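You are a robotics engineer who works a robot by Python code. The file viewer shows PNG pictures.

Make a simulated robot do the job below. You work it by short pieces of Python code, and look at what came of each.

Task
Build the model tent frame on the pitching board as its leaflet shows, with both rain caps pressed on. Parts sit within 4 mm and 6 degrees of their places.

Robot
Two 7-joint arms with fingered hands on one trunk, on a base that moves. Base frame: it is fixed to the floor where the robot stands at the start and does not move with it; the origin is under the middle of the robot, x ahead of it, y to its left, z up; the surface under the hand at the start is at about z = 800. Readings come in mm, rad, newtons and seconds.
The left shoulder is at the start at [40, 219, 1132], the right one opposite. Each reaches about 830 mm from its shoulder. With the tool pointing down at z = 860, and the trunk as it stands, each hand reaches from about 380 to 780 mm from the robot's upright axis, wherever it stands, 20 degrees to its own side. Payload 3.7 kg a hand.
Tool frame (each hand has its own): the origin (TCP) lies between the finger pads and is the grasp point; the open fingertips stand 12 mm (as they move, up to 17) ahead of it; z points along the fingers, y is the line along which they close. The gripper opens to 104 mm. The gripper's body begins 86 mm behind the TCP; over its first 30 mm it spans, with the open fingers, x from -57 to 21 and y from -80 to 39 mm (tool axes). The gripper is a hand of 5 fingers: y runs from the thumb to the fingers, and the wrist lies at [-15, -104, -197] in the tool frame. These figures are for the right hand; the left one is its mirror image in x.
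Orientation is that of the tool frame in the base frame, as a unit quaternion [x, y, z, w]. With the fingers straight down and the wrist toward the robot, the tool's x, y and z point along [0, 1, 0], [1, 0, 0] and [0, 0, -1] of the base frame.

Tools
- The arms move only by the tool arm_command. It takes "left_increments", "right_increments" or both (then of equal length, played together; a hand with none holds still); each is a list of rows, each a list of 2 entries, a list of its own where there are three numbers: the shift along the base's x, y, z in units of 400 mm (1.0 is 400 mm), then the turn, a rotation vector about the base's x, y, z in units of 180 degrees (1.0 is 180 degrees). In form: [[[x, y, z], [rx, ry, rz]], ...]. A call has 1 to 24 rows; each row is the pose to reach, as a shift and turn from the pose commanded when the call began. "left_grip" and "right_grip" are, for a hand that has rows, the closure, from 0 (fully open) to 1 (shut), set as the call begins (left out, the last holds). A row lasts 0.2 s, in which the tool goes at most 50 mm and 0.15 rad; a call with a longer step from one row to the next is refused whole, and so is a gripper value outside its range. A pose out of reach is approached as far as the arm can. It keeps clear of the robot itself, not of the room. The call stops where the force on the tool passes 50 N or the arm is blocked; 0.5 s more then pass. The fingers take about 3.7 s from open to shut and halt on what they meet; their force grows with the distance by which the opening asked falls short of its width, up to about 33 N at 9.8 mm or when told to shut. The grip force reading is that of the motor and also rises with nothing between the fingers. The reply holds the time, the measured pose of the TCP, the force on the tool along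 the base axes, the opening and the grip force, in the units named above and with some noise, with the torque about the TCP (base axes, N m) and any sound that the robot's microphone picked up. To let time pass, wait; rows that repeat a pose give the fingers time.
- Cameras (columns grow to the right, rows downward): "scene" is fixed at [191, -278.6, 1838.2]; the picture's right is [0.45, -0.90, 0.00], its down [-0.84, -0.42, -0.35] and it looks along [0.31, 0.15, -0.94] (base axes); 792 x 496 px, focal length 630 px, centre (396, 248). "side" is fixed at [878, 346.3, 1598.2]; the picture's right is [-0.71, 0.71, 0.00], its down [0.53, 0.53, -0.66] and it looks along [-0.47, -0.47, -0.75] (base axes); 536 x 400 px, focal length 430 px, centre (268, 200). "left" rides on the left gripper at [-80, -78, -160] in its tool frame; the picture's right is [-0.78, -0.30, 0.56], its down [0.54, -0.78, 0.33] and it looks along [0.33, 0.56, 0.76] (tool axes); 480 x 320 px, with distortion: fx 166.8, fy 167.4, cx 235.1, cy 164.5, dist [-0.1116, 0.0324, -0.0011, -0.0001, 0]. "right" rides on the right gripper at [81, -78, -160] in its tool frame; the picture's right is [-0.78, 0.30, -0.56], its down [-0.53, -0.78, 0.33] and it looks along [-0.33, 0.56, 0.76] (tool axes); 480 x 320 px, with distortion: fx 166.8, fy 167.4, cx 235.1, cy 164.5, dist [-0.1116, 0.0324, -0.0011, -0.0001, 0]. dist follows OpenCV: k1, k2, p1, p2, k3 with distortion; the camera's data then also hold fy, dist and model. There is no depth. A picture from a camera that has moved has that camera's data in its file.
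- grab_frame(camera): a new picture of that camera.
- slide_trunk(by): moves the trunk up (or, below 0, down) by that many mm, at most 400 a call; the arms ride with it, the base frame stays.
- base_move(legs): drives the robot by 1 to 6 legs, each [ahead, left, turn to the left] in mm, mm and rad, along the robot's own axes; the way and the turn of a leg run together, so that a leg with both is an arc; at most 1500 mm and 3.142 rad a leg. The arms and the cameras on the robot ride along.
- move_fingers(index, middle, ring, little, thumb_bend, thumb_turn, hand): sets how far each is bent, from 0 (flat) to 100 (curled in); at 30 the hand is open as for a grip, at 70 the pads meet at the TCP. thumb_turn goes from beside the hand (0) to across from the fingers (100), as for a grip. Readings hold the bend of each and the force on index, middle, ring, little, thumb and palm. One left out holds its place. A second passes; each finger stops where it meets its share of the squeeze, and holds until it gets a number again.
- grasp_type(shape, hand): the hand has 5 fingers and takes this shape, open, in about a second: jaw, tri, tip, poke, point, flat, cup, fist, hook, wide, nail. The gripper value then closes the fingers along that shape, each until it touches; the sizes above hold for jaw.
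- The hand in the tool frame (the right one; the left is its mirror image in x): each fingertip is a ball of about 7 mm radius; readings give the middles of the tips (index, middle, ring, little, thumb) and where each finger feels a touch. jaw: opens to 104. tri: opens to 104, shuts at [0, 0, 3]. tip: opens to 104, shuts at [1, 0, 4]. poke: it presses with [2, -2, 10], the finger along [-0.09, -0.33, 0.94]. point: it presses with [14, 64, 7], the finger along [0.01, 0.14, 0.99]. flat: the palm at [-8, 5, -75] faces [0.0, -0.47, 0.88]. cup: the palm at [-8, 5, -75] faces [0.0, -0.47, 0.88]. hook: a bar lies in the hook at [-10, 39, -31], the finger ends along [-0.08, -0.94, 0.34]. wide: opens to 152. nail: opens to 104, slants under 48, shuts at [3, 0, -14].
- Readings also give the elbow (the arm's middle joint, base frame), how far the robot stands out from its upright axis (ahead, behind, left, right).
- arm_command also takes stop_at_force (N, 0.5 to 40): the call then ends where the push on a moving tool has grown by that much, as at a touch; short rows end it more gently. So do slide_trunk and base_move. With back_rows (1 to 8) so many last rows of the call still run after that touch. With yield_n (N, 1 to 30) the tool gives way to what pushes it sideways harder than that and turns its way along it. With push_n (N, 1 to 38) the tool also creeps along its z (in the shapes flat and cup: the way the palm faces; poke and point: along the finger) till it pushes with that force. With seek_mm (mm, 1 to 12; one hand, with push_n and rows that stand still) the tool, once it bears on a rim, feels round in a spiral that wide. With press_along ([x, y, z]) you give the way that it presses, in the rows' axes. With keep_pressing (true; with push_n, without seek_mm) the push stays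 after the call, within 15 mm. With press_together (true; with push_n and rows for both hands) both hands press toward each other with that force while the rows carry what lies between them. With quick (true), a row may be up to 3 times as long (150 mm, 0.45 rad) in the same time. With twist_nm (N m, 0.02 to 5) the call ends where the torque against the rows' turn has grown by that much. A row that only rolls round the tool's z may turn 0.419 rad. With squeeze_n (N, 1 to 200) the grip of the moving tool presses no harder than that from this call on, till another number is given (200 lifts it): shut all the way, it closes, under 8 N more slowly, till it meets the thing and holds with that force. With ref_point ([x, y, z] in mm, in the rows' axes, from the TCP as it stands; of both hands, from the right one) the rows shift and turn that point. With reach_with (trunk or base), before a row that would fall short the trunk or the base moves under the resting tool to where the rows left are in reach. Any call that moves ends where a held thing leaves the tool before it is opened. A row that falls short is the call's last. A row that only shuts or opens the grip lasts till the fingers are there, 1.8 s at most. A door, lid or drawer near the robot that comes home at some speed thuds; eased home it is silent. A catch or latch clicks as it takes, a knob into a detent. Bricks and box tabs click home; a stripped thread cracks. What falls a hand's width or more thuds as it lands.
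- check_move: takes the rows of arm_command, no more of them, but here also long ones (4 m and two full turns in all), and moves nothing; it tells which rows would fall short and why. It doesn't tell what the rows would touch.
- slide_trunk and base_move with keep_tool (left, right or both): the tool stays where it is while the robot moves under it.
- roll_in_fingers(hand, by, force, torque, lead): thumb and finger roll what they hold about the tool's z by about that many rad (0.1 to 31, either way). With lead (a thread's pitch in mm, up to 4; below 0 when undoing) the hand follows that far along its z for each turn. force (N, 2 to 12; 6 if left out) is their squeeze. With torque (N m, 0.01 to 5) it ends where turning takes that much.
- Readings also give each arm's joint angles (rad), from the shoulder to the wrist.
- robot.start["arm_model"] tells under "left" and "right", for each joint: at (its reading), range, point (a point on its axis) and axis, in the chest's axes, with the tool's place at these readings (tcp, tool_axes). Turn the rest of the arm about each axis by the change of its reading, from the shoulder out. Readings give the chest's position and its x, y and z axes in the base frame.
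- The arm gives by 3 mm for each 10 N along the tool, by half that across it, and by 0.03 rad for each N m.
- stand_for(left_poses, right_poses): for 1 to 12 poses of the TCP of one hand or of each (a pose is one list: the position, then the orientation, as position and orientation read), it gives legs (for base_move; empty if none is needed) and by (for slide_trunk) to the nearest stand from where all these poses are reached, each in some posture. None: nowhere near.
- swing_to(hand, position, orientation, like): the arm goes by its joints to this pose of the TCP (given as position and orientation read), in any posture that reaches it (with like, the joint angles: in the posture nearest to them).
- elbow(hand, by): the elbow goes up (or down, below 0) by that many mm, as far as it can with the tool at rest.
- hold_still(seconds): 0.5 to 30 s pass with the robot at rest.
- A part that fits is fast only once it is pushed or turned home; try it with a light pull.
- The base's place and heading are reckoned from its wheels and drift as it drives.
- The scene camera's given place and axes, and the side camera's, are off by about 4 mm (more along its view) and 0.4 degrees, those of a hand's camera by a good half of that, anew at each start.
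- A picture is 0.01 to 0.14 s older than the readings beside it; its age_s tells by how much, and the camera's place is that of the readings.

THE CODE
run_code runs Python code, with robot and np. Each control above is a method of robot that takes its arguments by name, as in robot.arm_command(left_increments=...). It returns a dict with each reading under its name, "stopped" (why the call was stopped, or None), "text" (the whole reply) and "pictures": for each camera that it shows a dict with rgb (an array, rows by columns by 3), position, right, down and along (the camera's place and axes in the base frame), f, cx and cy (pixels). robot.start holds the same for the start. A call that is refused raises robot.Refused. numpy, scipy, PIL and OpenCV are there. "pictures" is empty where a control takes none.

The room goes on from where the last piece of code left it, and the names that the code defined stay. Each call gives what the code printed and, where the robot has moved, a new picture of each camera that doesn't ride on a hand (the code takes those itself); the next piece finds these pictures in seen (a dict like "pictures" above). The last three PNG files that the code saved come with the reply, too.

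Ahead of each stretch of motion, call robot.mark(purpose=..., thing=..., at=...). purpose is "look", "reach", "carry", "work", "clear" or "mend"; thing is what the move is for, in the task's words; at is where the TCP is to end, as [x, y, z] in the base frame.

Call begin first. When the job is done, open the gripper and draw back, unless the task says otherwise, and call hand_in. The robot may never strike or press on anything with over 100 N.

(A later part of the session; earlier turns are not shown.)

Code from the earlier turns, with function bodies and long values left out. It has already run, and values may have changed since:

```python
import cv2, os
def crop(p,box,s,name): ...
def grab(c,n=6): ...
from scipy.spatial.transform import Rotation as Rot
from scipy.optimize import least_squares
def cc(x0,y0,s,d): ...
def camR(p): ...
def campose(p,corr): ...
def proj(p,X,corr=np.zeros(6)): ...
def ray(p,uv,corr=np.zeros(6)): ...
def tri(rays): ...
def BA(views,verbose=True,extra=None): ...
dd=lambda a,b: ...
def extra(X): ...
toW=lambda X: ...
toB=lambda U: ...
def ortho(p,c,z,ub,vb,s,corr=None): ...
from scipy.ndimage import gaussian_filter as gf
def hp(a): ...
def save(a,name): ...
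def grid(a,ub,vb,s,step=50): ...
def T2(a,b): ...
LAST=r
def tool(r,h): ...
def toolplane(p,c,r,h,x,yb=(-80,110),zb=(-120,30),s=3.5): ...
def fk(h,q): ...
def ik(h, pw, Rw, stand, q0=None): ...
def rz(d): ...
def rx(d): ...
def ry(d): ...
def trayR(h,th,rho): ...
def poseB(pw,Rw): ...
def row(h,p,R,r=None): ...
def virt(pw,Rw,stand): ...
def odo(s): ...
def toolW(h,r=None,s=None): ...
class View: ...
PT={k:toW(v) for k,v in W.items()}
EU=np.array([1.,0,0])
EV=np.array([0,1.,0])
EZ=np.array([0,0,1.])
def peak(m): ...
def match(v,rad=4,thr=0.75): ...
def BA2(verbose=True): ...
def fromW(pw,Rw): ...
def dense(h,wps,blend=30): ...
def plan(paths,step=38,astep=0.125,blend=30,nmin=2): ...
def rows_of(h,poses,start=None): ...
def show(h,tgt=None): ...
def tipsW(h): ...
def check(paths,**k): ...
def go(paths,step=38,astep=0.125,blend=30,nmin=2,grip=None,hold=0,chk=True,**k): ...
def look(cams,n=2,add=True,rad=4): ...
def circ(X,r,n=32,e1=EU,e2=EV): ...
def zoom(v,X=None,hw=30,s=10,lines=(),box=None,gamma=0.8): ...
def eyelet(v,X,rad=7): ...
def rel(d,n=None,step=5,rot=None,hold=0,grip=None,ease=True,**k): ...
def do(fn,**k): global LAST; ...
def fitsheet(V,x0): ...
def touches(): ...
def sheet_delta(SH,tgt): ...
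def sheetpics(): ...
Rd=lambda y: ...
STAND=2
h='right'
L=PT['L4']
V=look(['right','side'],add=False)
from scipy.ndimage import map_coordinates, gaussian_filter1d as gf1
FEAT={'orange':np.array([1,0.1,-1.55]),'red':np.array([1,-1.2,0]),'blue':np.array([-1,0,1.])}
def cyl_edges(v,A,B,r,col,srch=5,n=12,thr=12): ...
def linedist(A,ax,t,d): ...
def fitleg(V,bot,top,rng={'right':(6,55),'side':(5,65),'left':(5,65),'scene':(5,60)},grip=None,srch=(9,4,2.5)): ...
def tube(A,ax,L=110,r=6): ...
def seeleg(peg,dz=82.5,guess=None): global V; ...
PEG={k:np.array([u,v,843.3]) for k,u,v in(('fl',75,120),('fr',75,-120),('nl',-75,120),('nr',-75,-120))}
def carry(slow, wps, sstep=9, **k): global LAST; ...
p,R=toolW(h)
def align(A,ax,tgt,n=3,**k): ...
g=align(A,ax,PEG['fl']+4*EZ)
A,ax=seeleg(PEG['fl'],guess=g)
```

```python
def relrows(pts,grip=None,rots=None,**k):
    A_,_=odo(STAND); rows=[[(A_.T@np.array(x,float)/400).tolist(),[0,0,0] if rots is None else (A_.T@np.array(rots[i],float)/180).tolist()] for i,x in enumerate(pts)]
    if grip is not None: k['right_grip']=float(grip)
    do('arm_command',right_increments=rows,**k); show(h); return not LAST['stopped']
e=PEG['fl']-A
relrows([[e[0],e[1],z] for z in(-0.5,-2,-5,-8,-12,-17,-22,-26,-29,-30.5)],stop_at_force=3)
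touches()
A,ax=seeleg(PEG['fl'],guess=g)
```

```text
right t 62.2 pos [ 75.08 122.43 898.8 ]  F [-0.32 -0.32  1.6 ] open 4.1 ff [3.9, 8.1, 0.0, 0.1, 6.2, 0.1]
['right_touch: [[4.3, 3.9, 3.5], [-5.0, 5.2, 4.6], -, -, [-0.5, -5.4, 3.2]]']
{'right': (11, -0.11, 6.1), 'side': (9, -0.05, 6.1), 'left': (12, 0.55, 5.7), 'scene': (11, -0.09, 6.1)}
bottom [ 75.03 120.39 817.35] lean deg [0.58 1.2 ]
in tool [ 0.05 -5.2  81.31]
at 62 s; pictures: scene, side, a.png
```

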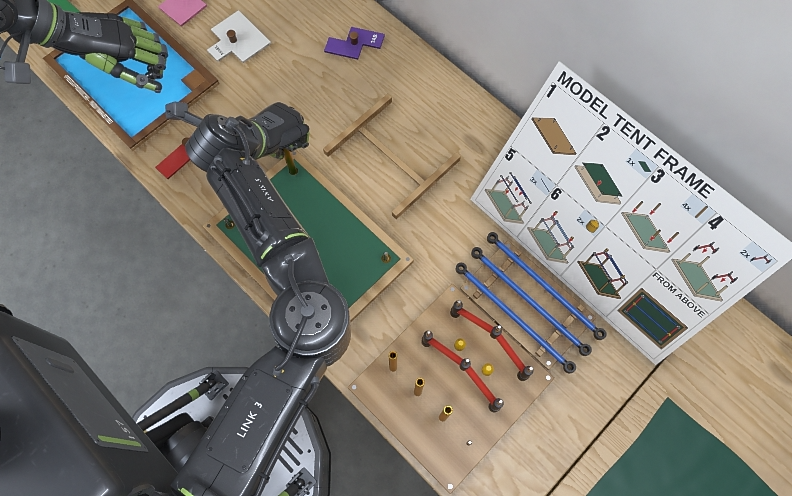

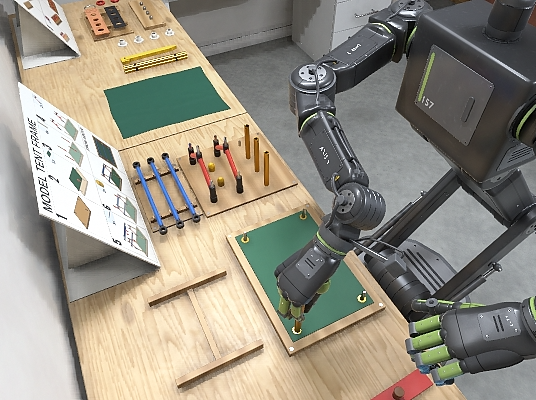

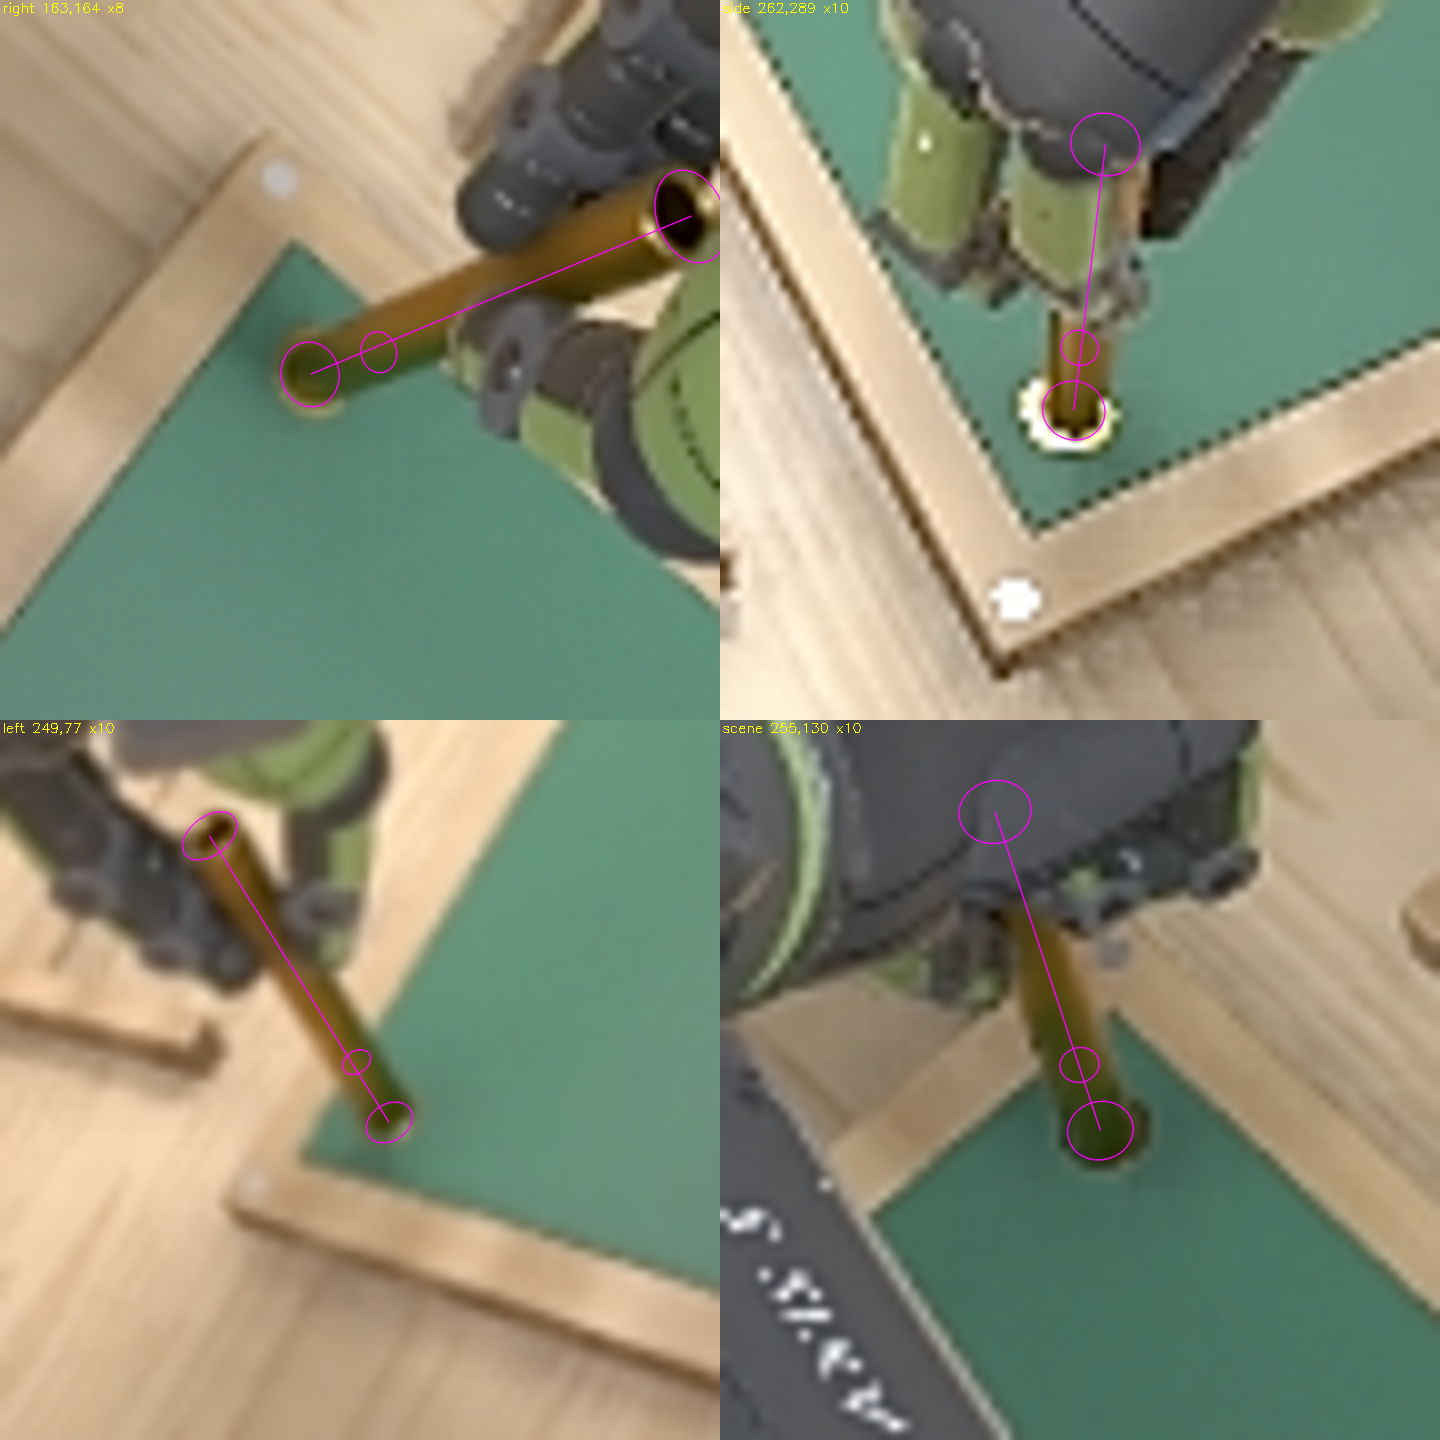

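```python
def release(thing,grip=0.7,d=(0,0,0)):
    p,R=toolW(h); robot.mark(purpose='clear',thing=thing,at=toB(p+60*EZ).tolist())
    relrows([d],grip=grip)
def legtop(v,X,rad=6):
    sc=3; A_,ok=v.patch(X,EU,EV,6+rad,sc)
    g=np.arange(-18,19)/3; r_=np.hypot(*np.meshgrid(g,g)); T=gf((r_<4.2).astype(np.float32),2.5); M=(r_<6).astype(np.float32)
    pk=peak(cv2.matchTemplate(-np.sqrt(np.clip(A_[...,0],0,120)),T,cv2.TM_CCOEFF_NORMED,mask=M))
    if pk is None or pk[1]<0.6: return None
    return np.asarray(X)+pk[0][0]/sc*EU+pk[0][1]/sc*EV
def reachleg(name,thing):
    global V
    L=PT[name]; p,R=toolW(h)
    robot.mark(purpose='reach',thing=thing,at=toB([L[0],L[1],890]).tolist())
    go({h:[([p[0],p[1],985],R),([L[0]-0.7,L[1],985],Rd(0)),([L[0]-0.7,L[1],890],Rd(0))]},step=42,blend=38)
    V=look(['right','side'])
    print(tipsW(h)[[0,1,4]]-L, legtop(V['right'],L))
def gripleg(name):
    L=PT[name]; p,R=toolW(h); e=np.r_[L[0]-0.6-p[0],L[1]-p[1],0]
    assert np.linalg.norm(e)<4
    rel({h:e*0.7},n=1,hold=3,grip=1.0,squeeze_n=10); touches()
    return min(np.array(LAST['right_finger forces'])[[0,1,4]])>0.8
release('first leg of the tent frame',d=(0,-1,0))
reachleg('L3','second leg of the tent frame')
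save(np.hstack([zoom(V['right'],box=(130,130,310,290),s=5,lines=[circ(PT['L3'],6)]),zoom(V['side'],PEG['fl']+30*EZ,40,10,lines=tube(PEG['fl']-26*EZ,EZ))]),'a.png')
```

```text
right t 64.1 pos [ 75.27 120.28 899.2 ]  F [-0.47 -0.48 -0.3 ] open 32.1 ff [0.1, 0.0, 0.0, 0.0, 0.0, 0.0]
right t 68.7 pos [ -50.   -372.29  889.3 ] err [-1.09  0.55 -0.7 ] rot [ 0.24 -0.45  0.12] F [0.95 0.63 1.3 ] open 32.1 ff [0.0, 0.0, 0.0, 0.0, 0.0, 0.0]
[[ 20.62   9.61 -32.49]
 [ 21.76  -7.89 -32.55]
 [-25.57   0.31 -31.69]] [ -48.46 -373.89  918.1 ]
at 69 s; pictures: scene, side, a.png
```

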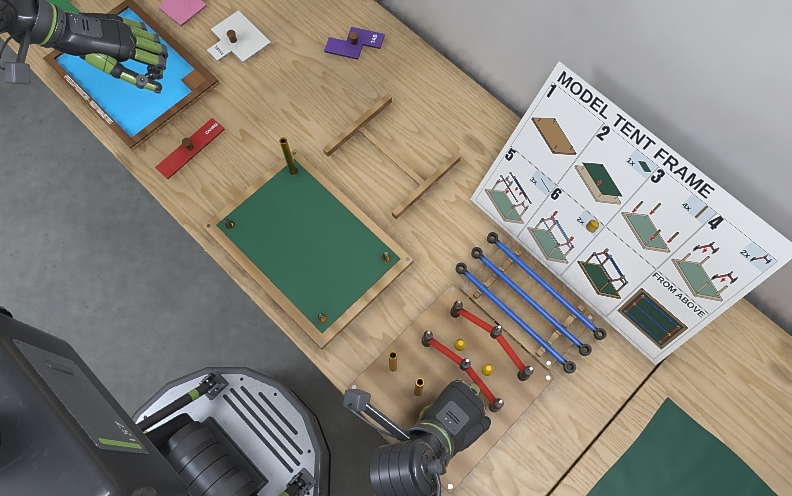

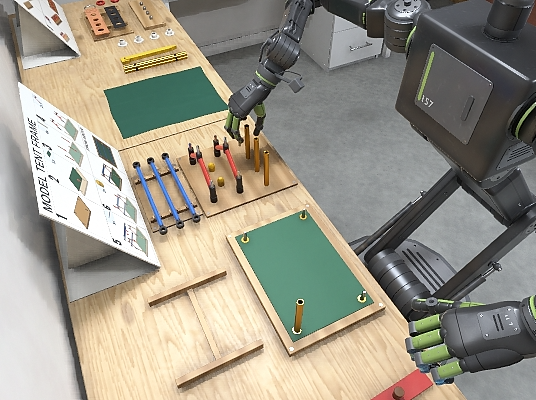

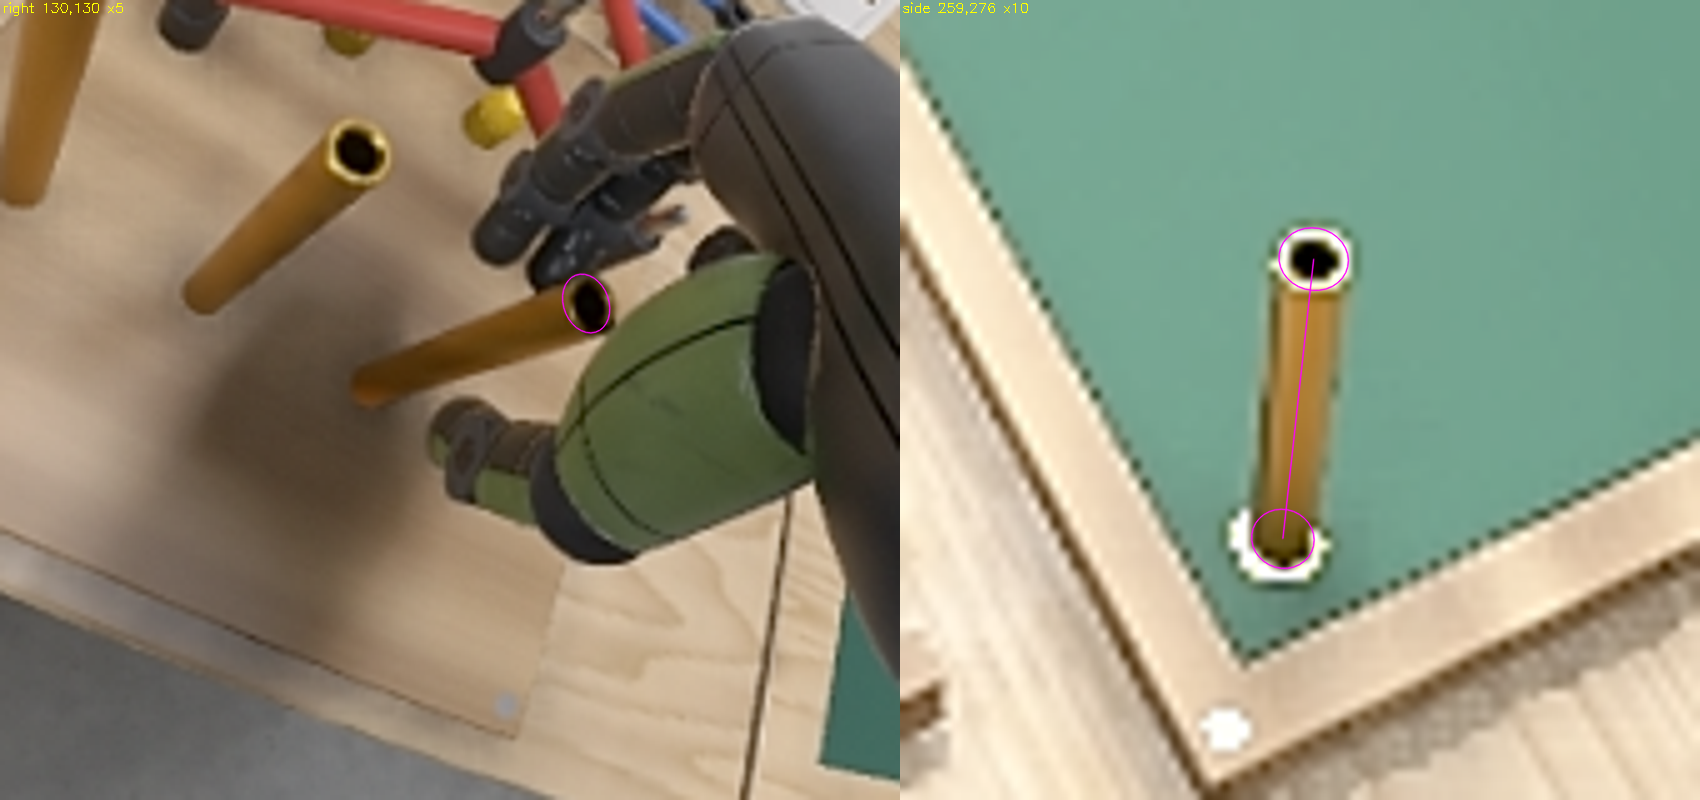

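```python
PT['L3'][1]-=0.6
assert gripleg('L3')
robot.mark(purpose='carry',thing='second leg of the tent frame',at=toB([75,-120,899]).tolist())
p,R=toolW(h)
carry(30,[([p[0],p[1],1040],R),([5,-240,1030],None),([75,-120,975],Rd(10)),([75,-120,936],Rd(10))],step=40,blend=35)
touches()
A,ax=seeleg(PEG['fr'],dz=81.5)
```

```text
right t 70.7 pos [ -48.7 -372.7  888.4]  F [ 0.3  -0.07  0.17] open 4.3 ff [3.3, 5.4, 0.0, 0.1, 6.4, 0.1]
['right_touch: [[3.6, 3.8, 4.3], [-4.9, 4.6, 4.0], -, -, [-0.4, -5.4, 3.1]]']
right t 74.6 pos [  77.03 -120.21  935.6 ] err [ 2.03 -0.21 -0.4 ] rot [-0.14  0.22  0.08] F [-0.79 -0.48 -1.2 ] open 2.4 ff [3.7, 7.3, 0.0, 0.0, 9.0, 0.0]
['right_touch: [[4.3, 3.9, 3.6], [-6.1, 4.4, 4.3], -, -, [-0.5, -6.3, 3.2]]']
{'right': (12, 0.17, 6.2), 'side': (11, -0.08, 6.0), 'left': (10, -0.63, 5.8), 'scene': (3, -0.82, 5.8)}
bottom [  73.82 -119.75  854.1 ] lean deg [ 2.5  -1.05]
in tool [ 1.15 -2.74 81.51]
at 75 s; pictures: scene, side, a.png
```

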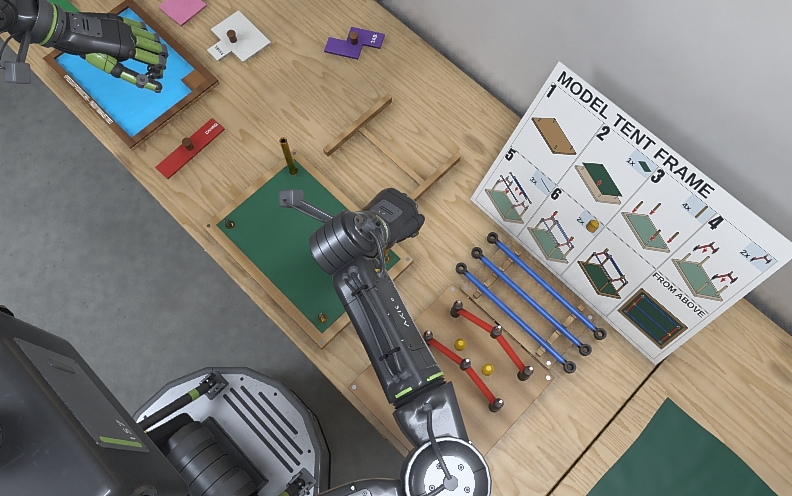

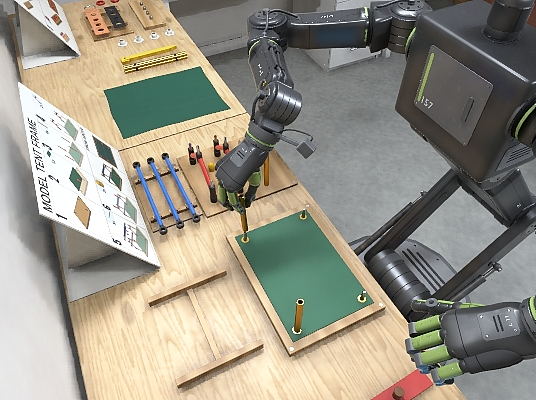

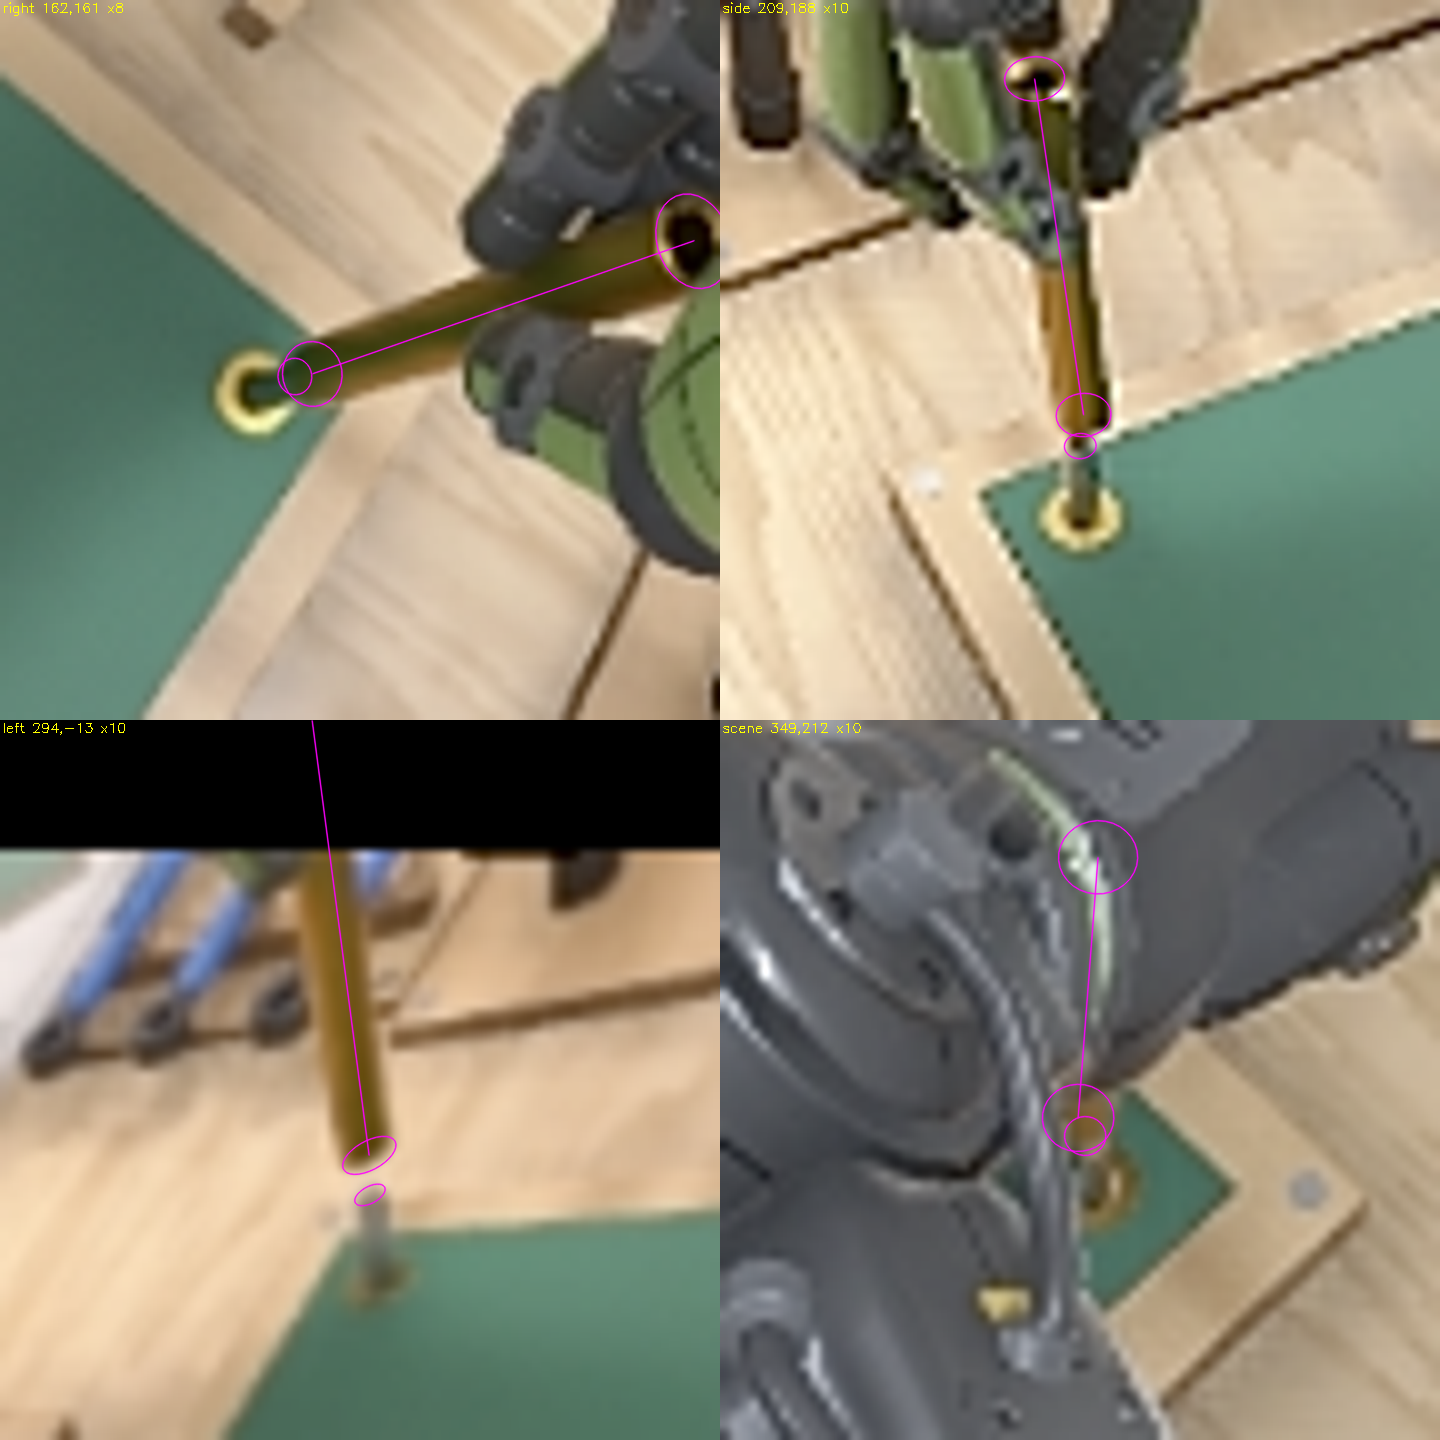

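```python
def insertleg(peg,A,ax,bias=(0,0,0)):
    g=align(A,ax,peg+4.5*EZ+np.array(bias),n=2,hold=1)
    A,ax=seeleg(peg,guess=g)
    e=peg-A; assert np.linalg.norm(e[:2])<4.5
    zt=817.2-A[2]
    ok=relrows([[e[0],e[1],z] for z in(-0.5,-2,-5,-8,-12,-17,-22,zt+4.5,zt+1.5,zt)],stop_at_force=3)
    return seeleg(peg,guess=g)
A,ax=insertleg(PEG['fr'],A,ax,(1.2,0,0))
```

```text
right t 76.2 pos [  74.43 -118.75  929.6 ]  F [-0.03 -0.54  0.9 ] open 2.4 ff [3.5, 7.3, 0.0, 0.0, 9.0, 0.0]
{'right': (12, -0.01, 6.3), 'side': (10, 0.05, 6.1), 'left': (12, -0.05, 6.0)}
bottom [  76.82 -119.74  848.04] lean deg [-1.38  0.84]
in tool [ 0.92 -1.   81.59]
right t 78.6 pos [  71.49 -120.06  900.1 ]  F [1.9 0.  0.3] open 3.3 ff [5.0, 10.6, 0.1, 0.0, 8.9, 0.0]
{'right': (11, 0.17, 6.2), 'side': (10, 0.02, 6.4), 'left': (12, -0.43, 5.8)}
bottom [  75.85 -121.05  818.54] lean deg [-2.37  0.66]
in tool [ 0.44  0.82 81.67]
at 79 s; pictures: scene, side, a.png
```

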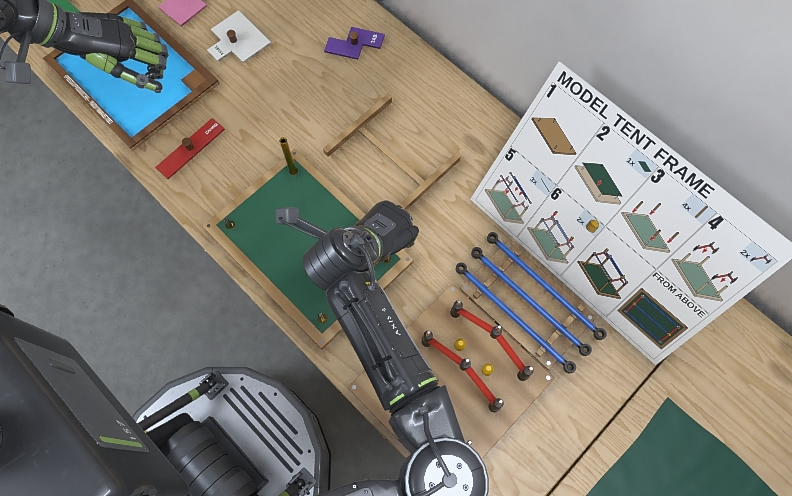

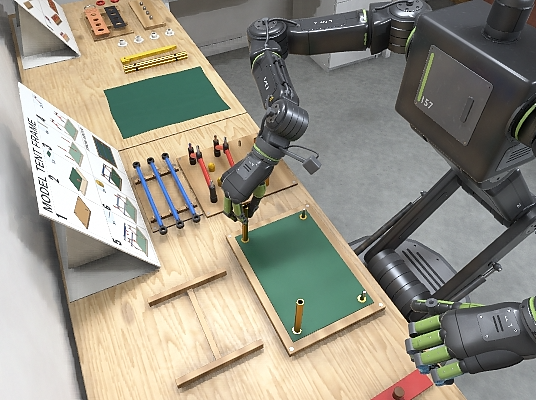

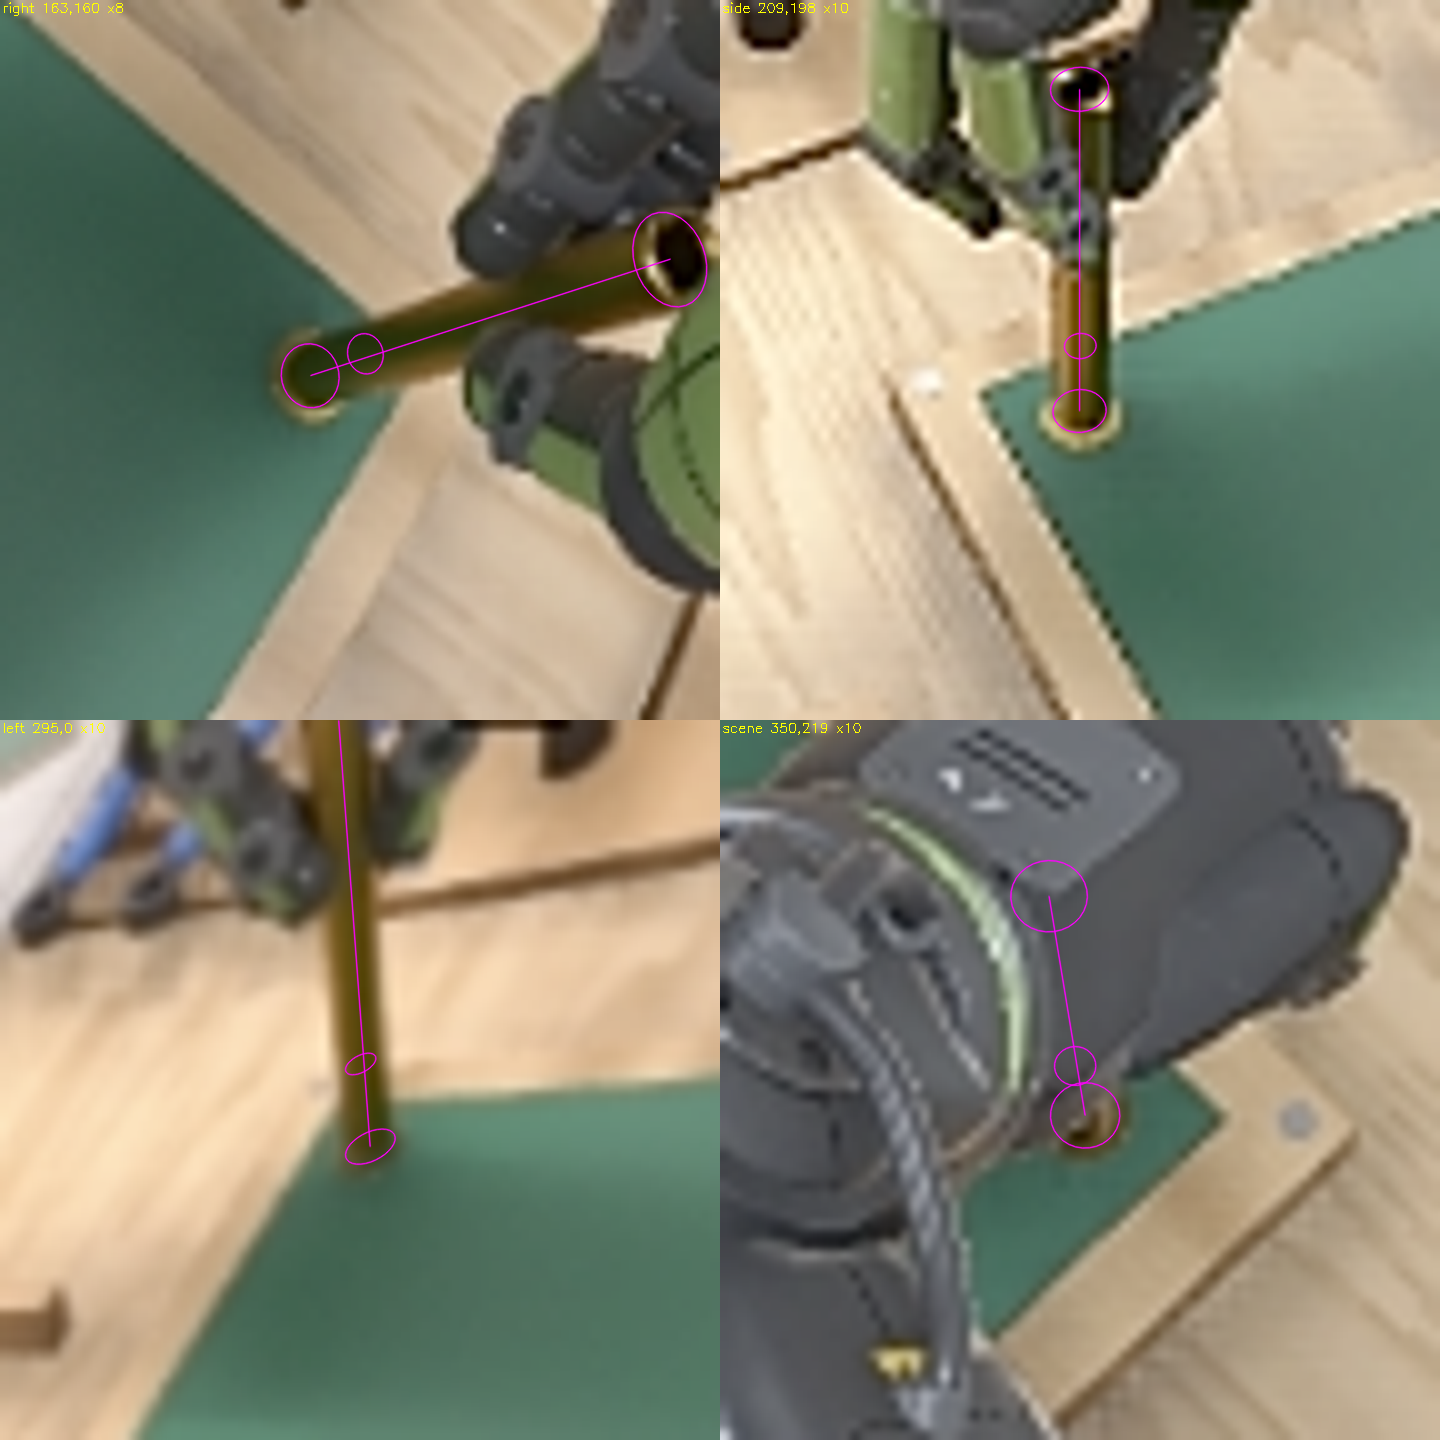

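```python
release('second leg of the tent frame',d=(2.5,0,-0.7))
reachleg('L2','third leg of the tent frame')
lt=legtop(V['right'],PT['L2']); assert lt is not None and np.linalg.norm(lt-PT['L2'])<2.5
PT['L2']=(PT['L2']+lt)/2
assert gripleg('L2')
robot.mark(purpose='carry',thing='third leg of the tent frame',at=toB([-75,120,899]).tolist())
p,R=toolW(h)
carry(30,[([p[0],p[1],1040],R),([-52,-215,1028],None),([-75,120,970],Rd(15)),([-74,120,934],Rd(15))],step=42,blend=35)
touches()
A,ax=seeleg(PEG['nl'],dz=81.5)
```

```text
right t 79.3 pos [  75.16 -119.67  898.8 ]  F [ 0.38 -0.82 -0.3 ] open 9.3 ff [0.1, 0.1, 0.0, 0.0, 0.0, 0.0]
right t 82.1 pos [ -49.76 -317.27  891.  ] err [-1.13 -0.53  1.  ] rot [-0.21  0.29 -0.45] F [ 0.44  0.25 -0.7 ] open 31.1 ff [0.0, 0.1, 0.1, 0.1, 0.0, 0.0]
[[ 21.32   8.17 -31.01]
 [ 21.39  -8.63 -31.35]
 [-26.04  -0.15 -29.54]] [ -49.13 -315.88  918.16]
right t 84.8 pos [ -49.22 -316.03  890.9 ]  F [ 0.13  0.02 -0.07] open 4.5 ff [3.9, 7.0, 0.1, 0.1, 7.8, 0.0]
['right_touch: [[4.4, 5.0, 4.2], [-4.7, 5.3, 5.0], -, -, [-0.2, -5.0, 2.9]]']
right t 89.3 pos [-73.86 120.33 932.6 ] err [ 0.14  0.33 -1.4 ] rot [0.05 0.1  0.11] F [ 0.32 -0.32 -0.4 ] open 4.6 ff [4.3, 7.7, 0.0, 0.0, 8.7, 0.0]
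['right_touch: [[4.1, 4.6, 3.2], [-5.4, 5.7, 3.7], -, -, [-1.3, -5.5, 3.3]]']
{'right': (11, 0.12, 6.0), 'side': (12, 0.05, 6.0), 'left': (11, -0.51, 6.0), 'scene': (11, 0.1, 5.6)}
bottom [-75.24 120.64 851.1 ] lean deg [ 1.86 -0.54]
in tool [ 0.55 -1.13 81.5 ]
at 89 s; pictures: scene, side, a.png
```

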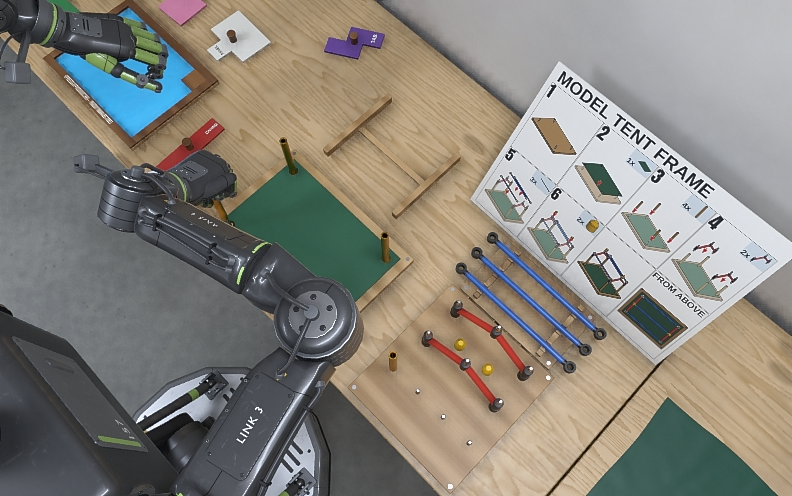

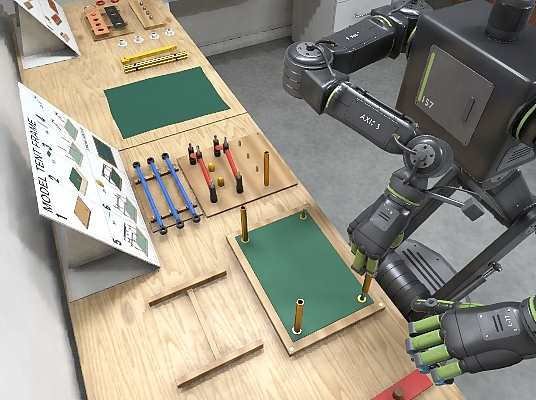

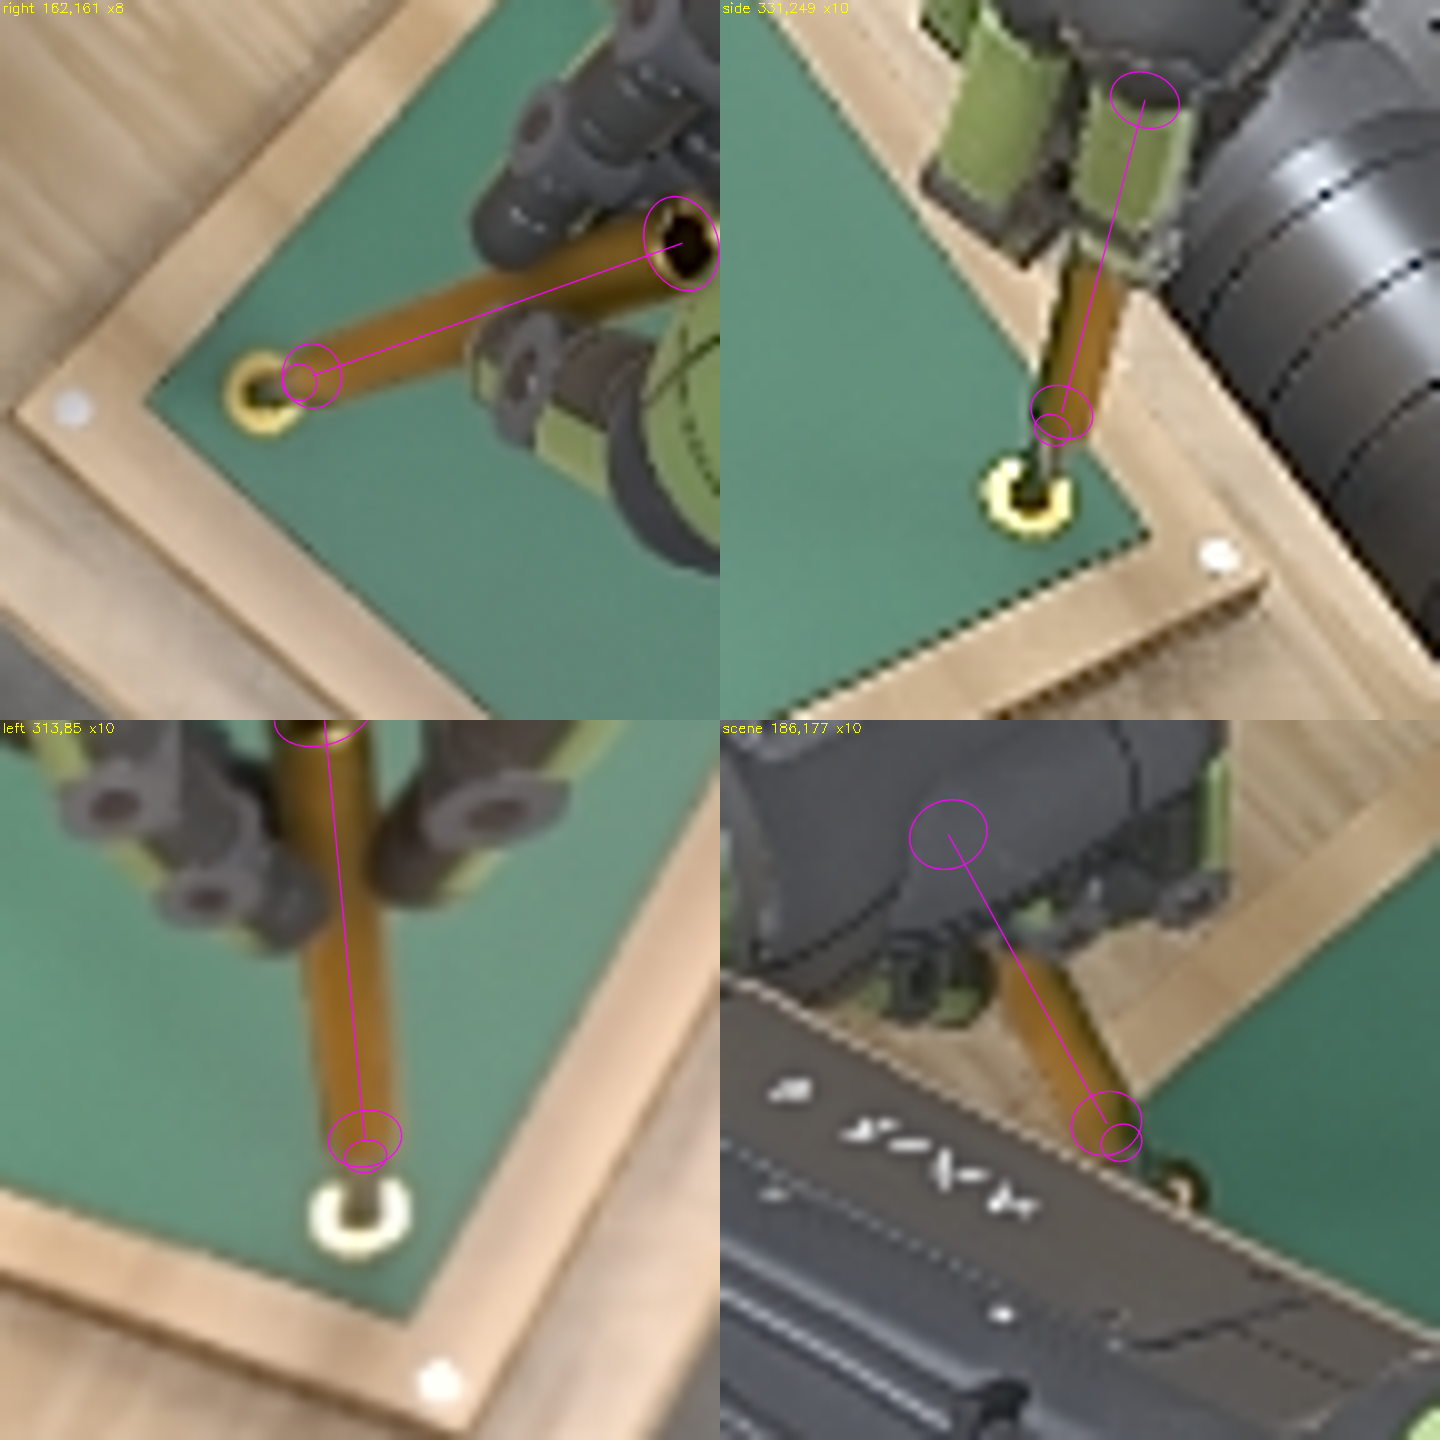

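```python
def pushleg(peg,A,ax):
    e=peg-A; zt=816.9-A[2]; z0=peg[2]-A[2]
    zs=[min(-0.5,z0+5),z0+2,z0-1,z0-4,z0-8,z0-13,z0-18,zt+4,zt+1.5,zt]
    f=[0,0,0,0,.2,.5,.7,.7,.7,.7]
    return relrows([[e[0]-ax[0]*80*k,e[1]-ax[1]*80*k,z] for z,k in zip(zs,f)],stop_at_force=3)
def release(thing,grip=0.7,d=(0,0,0),n=4):
    p,R=toolW(h); robot.mark(purpose='clear',thing=thing,at=toB(p+60*EZ).tolist())
    relrows([d]*(n if np.any(d) else 1),grip=grip)
pushleg(PEG['nl'],A-0.8*EZ,ax)
A,ax=seeleg(PEG['nl'],dz=82.3)
```

```text
right t 91.8 pos [-76.27 121.84 901.1 ]  F [0.82 0.06 1.3 ] open 5.0 ff [5.3, 9.5, 0.0, 0.0, 9.3, 0.0]
{'right': (12, -0.02, 5.9), 'side': (11, -0.21, 6.0), 'left': (10, -0.21, 5.8), 'scene': (9, -0.23, 5.7)}
bottom [-74.99 120.66 818.8 ] lean deg [-0.07 -0.07]
in tool [-1.59  0.82 82.3 ]
at 92 s; pictures: scene, side, a.png
```

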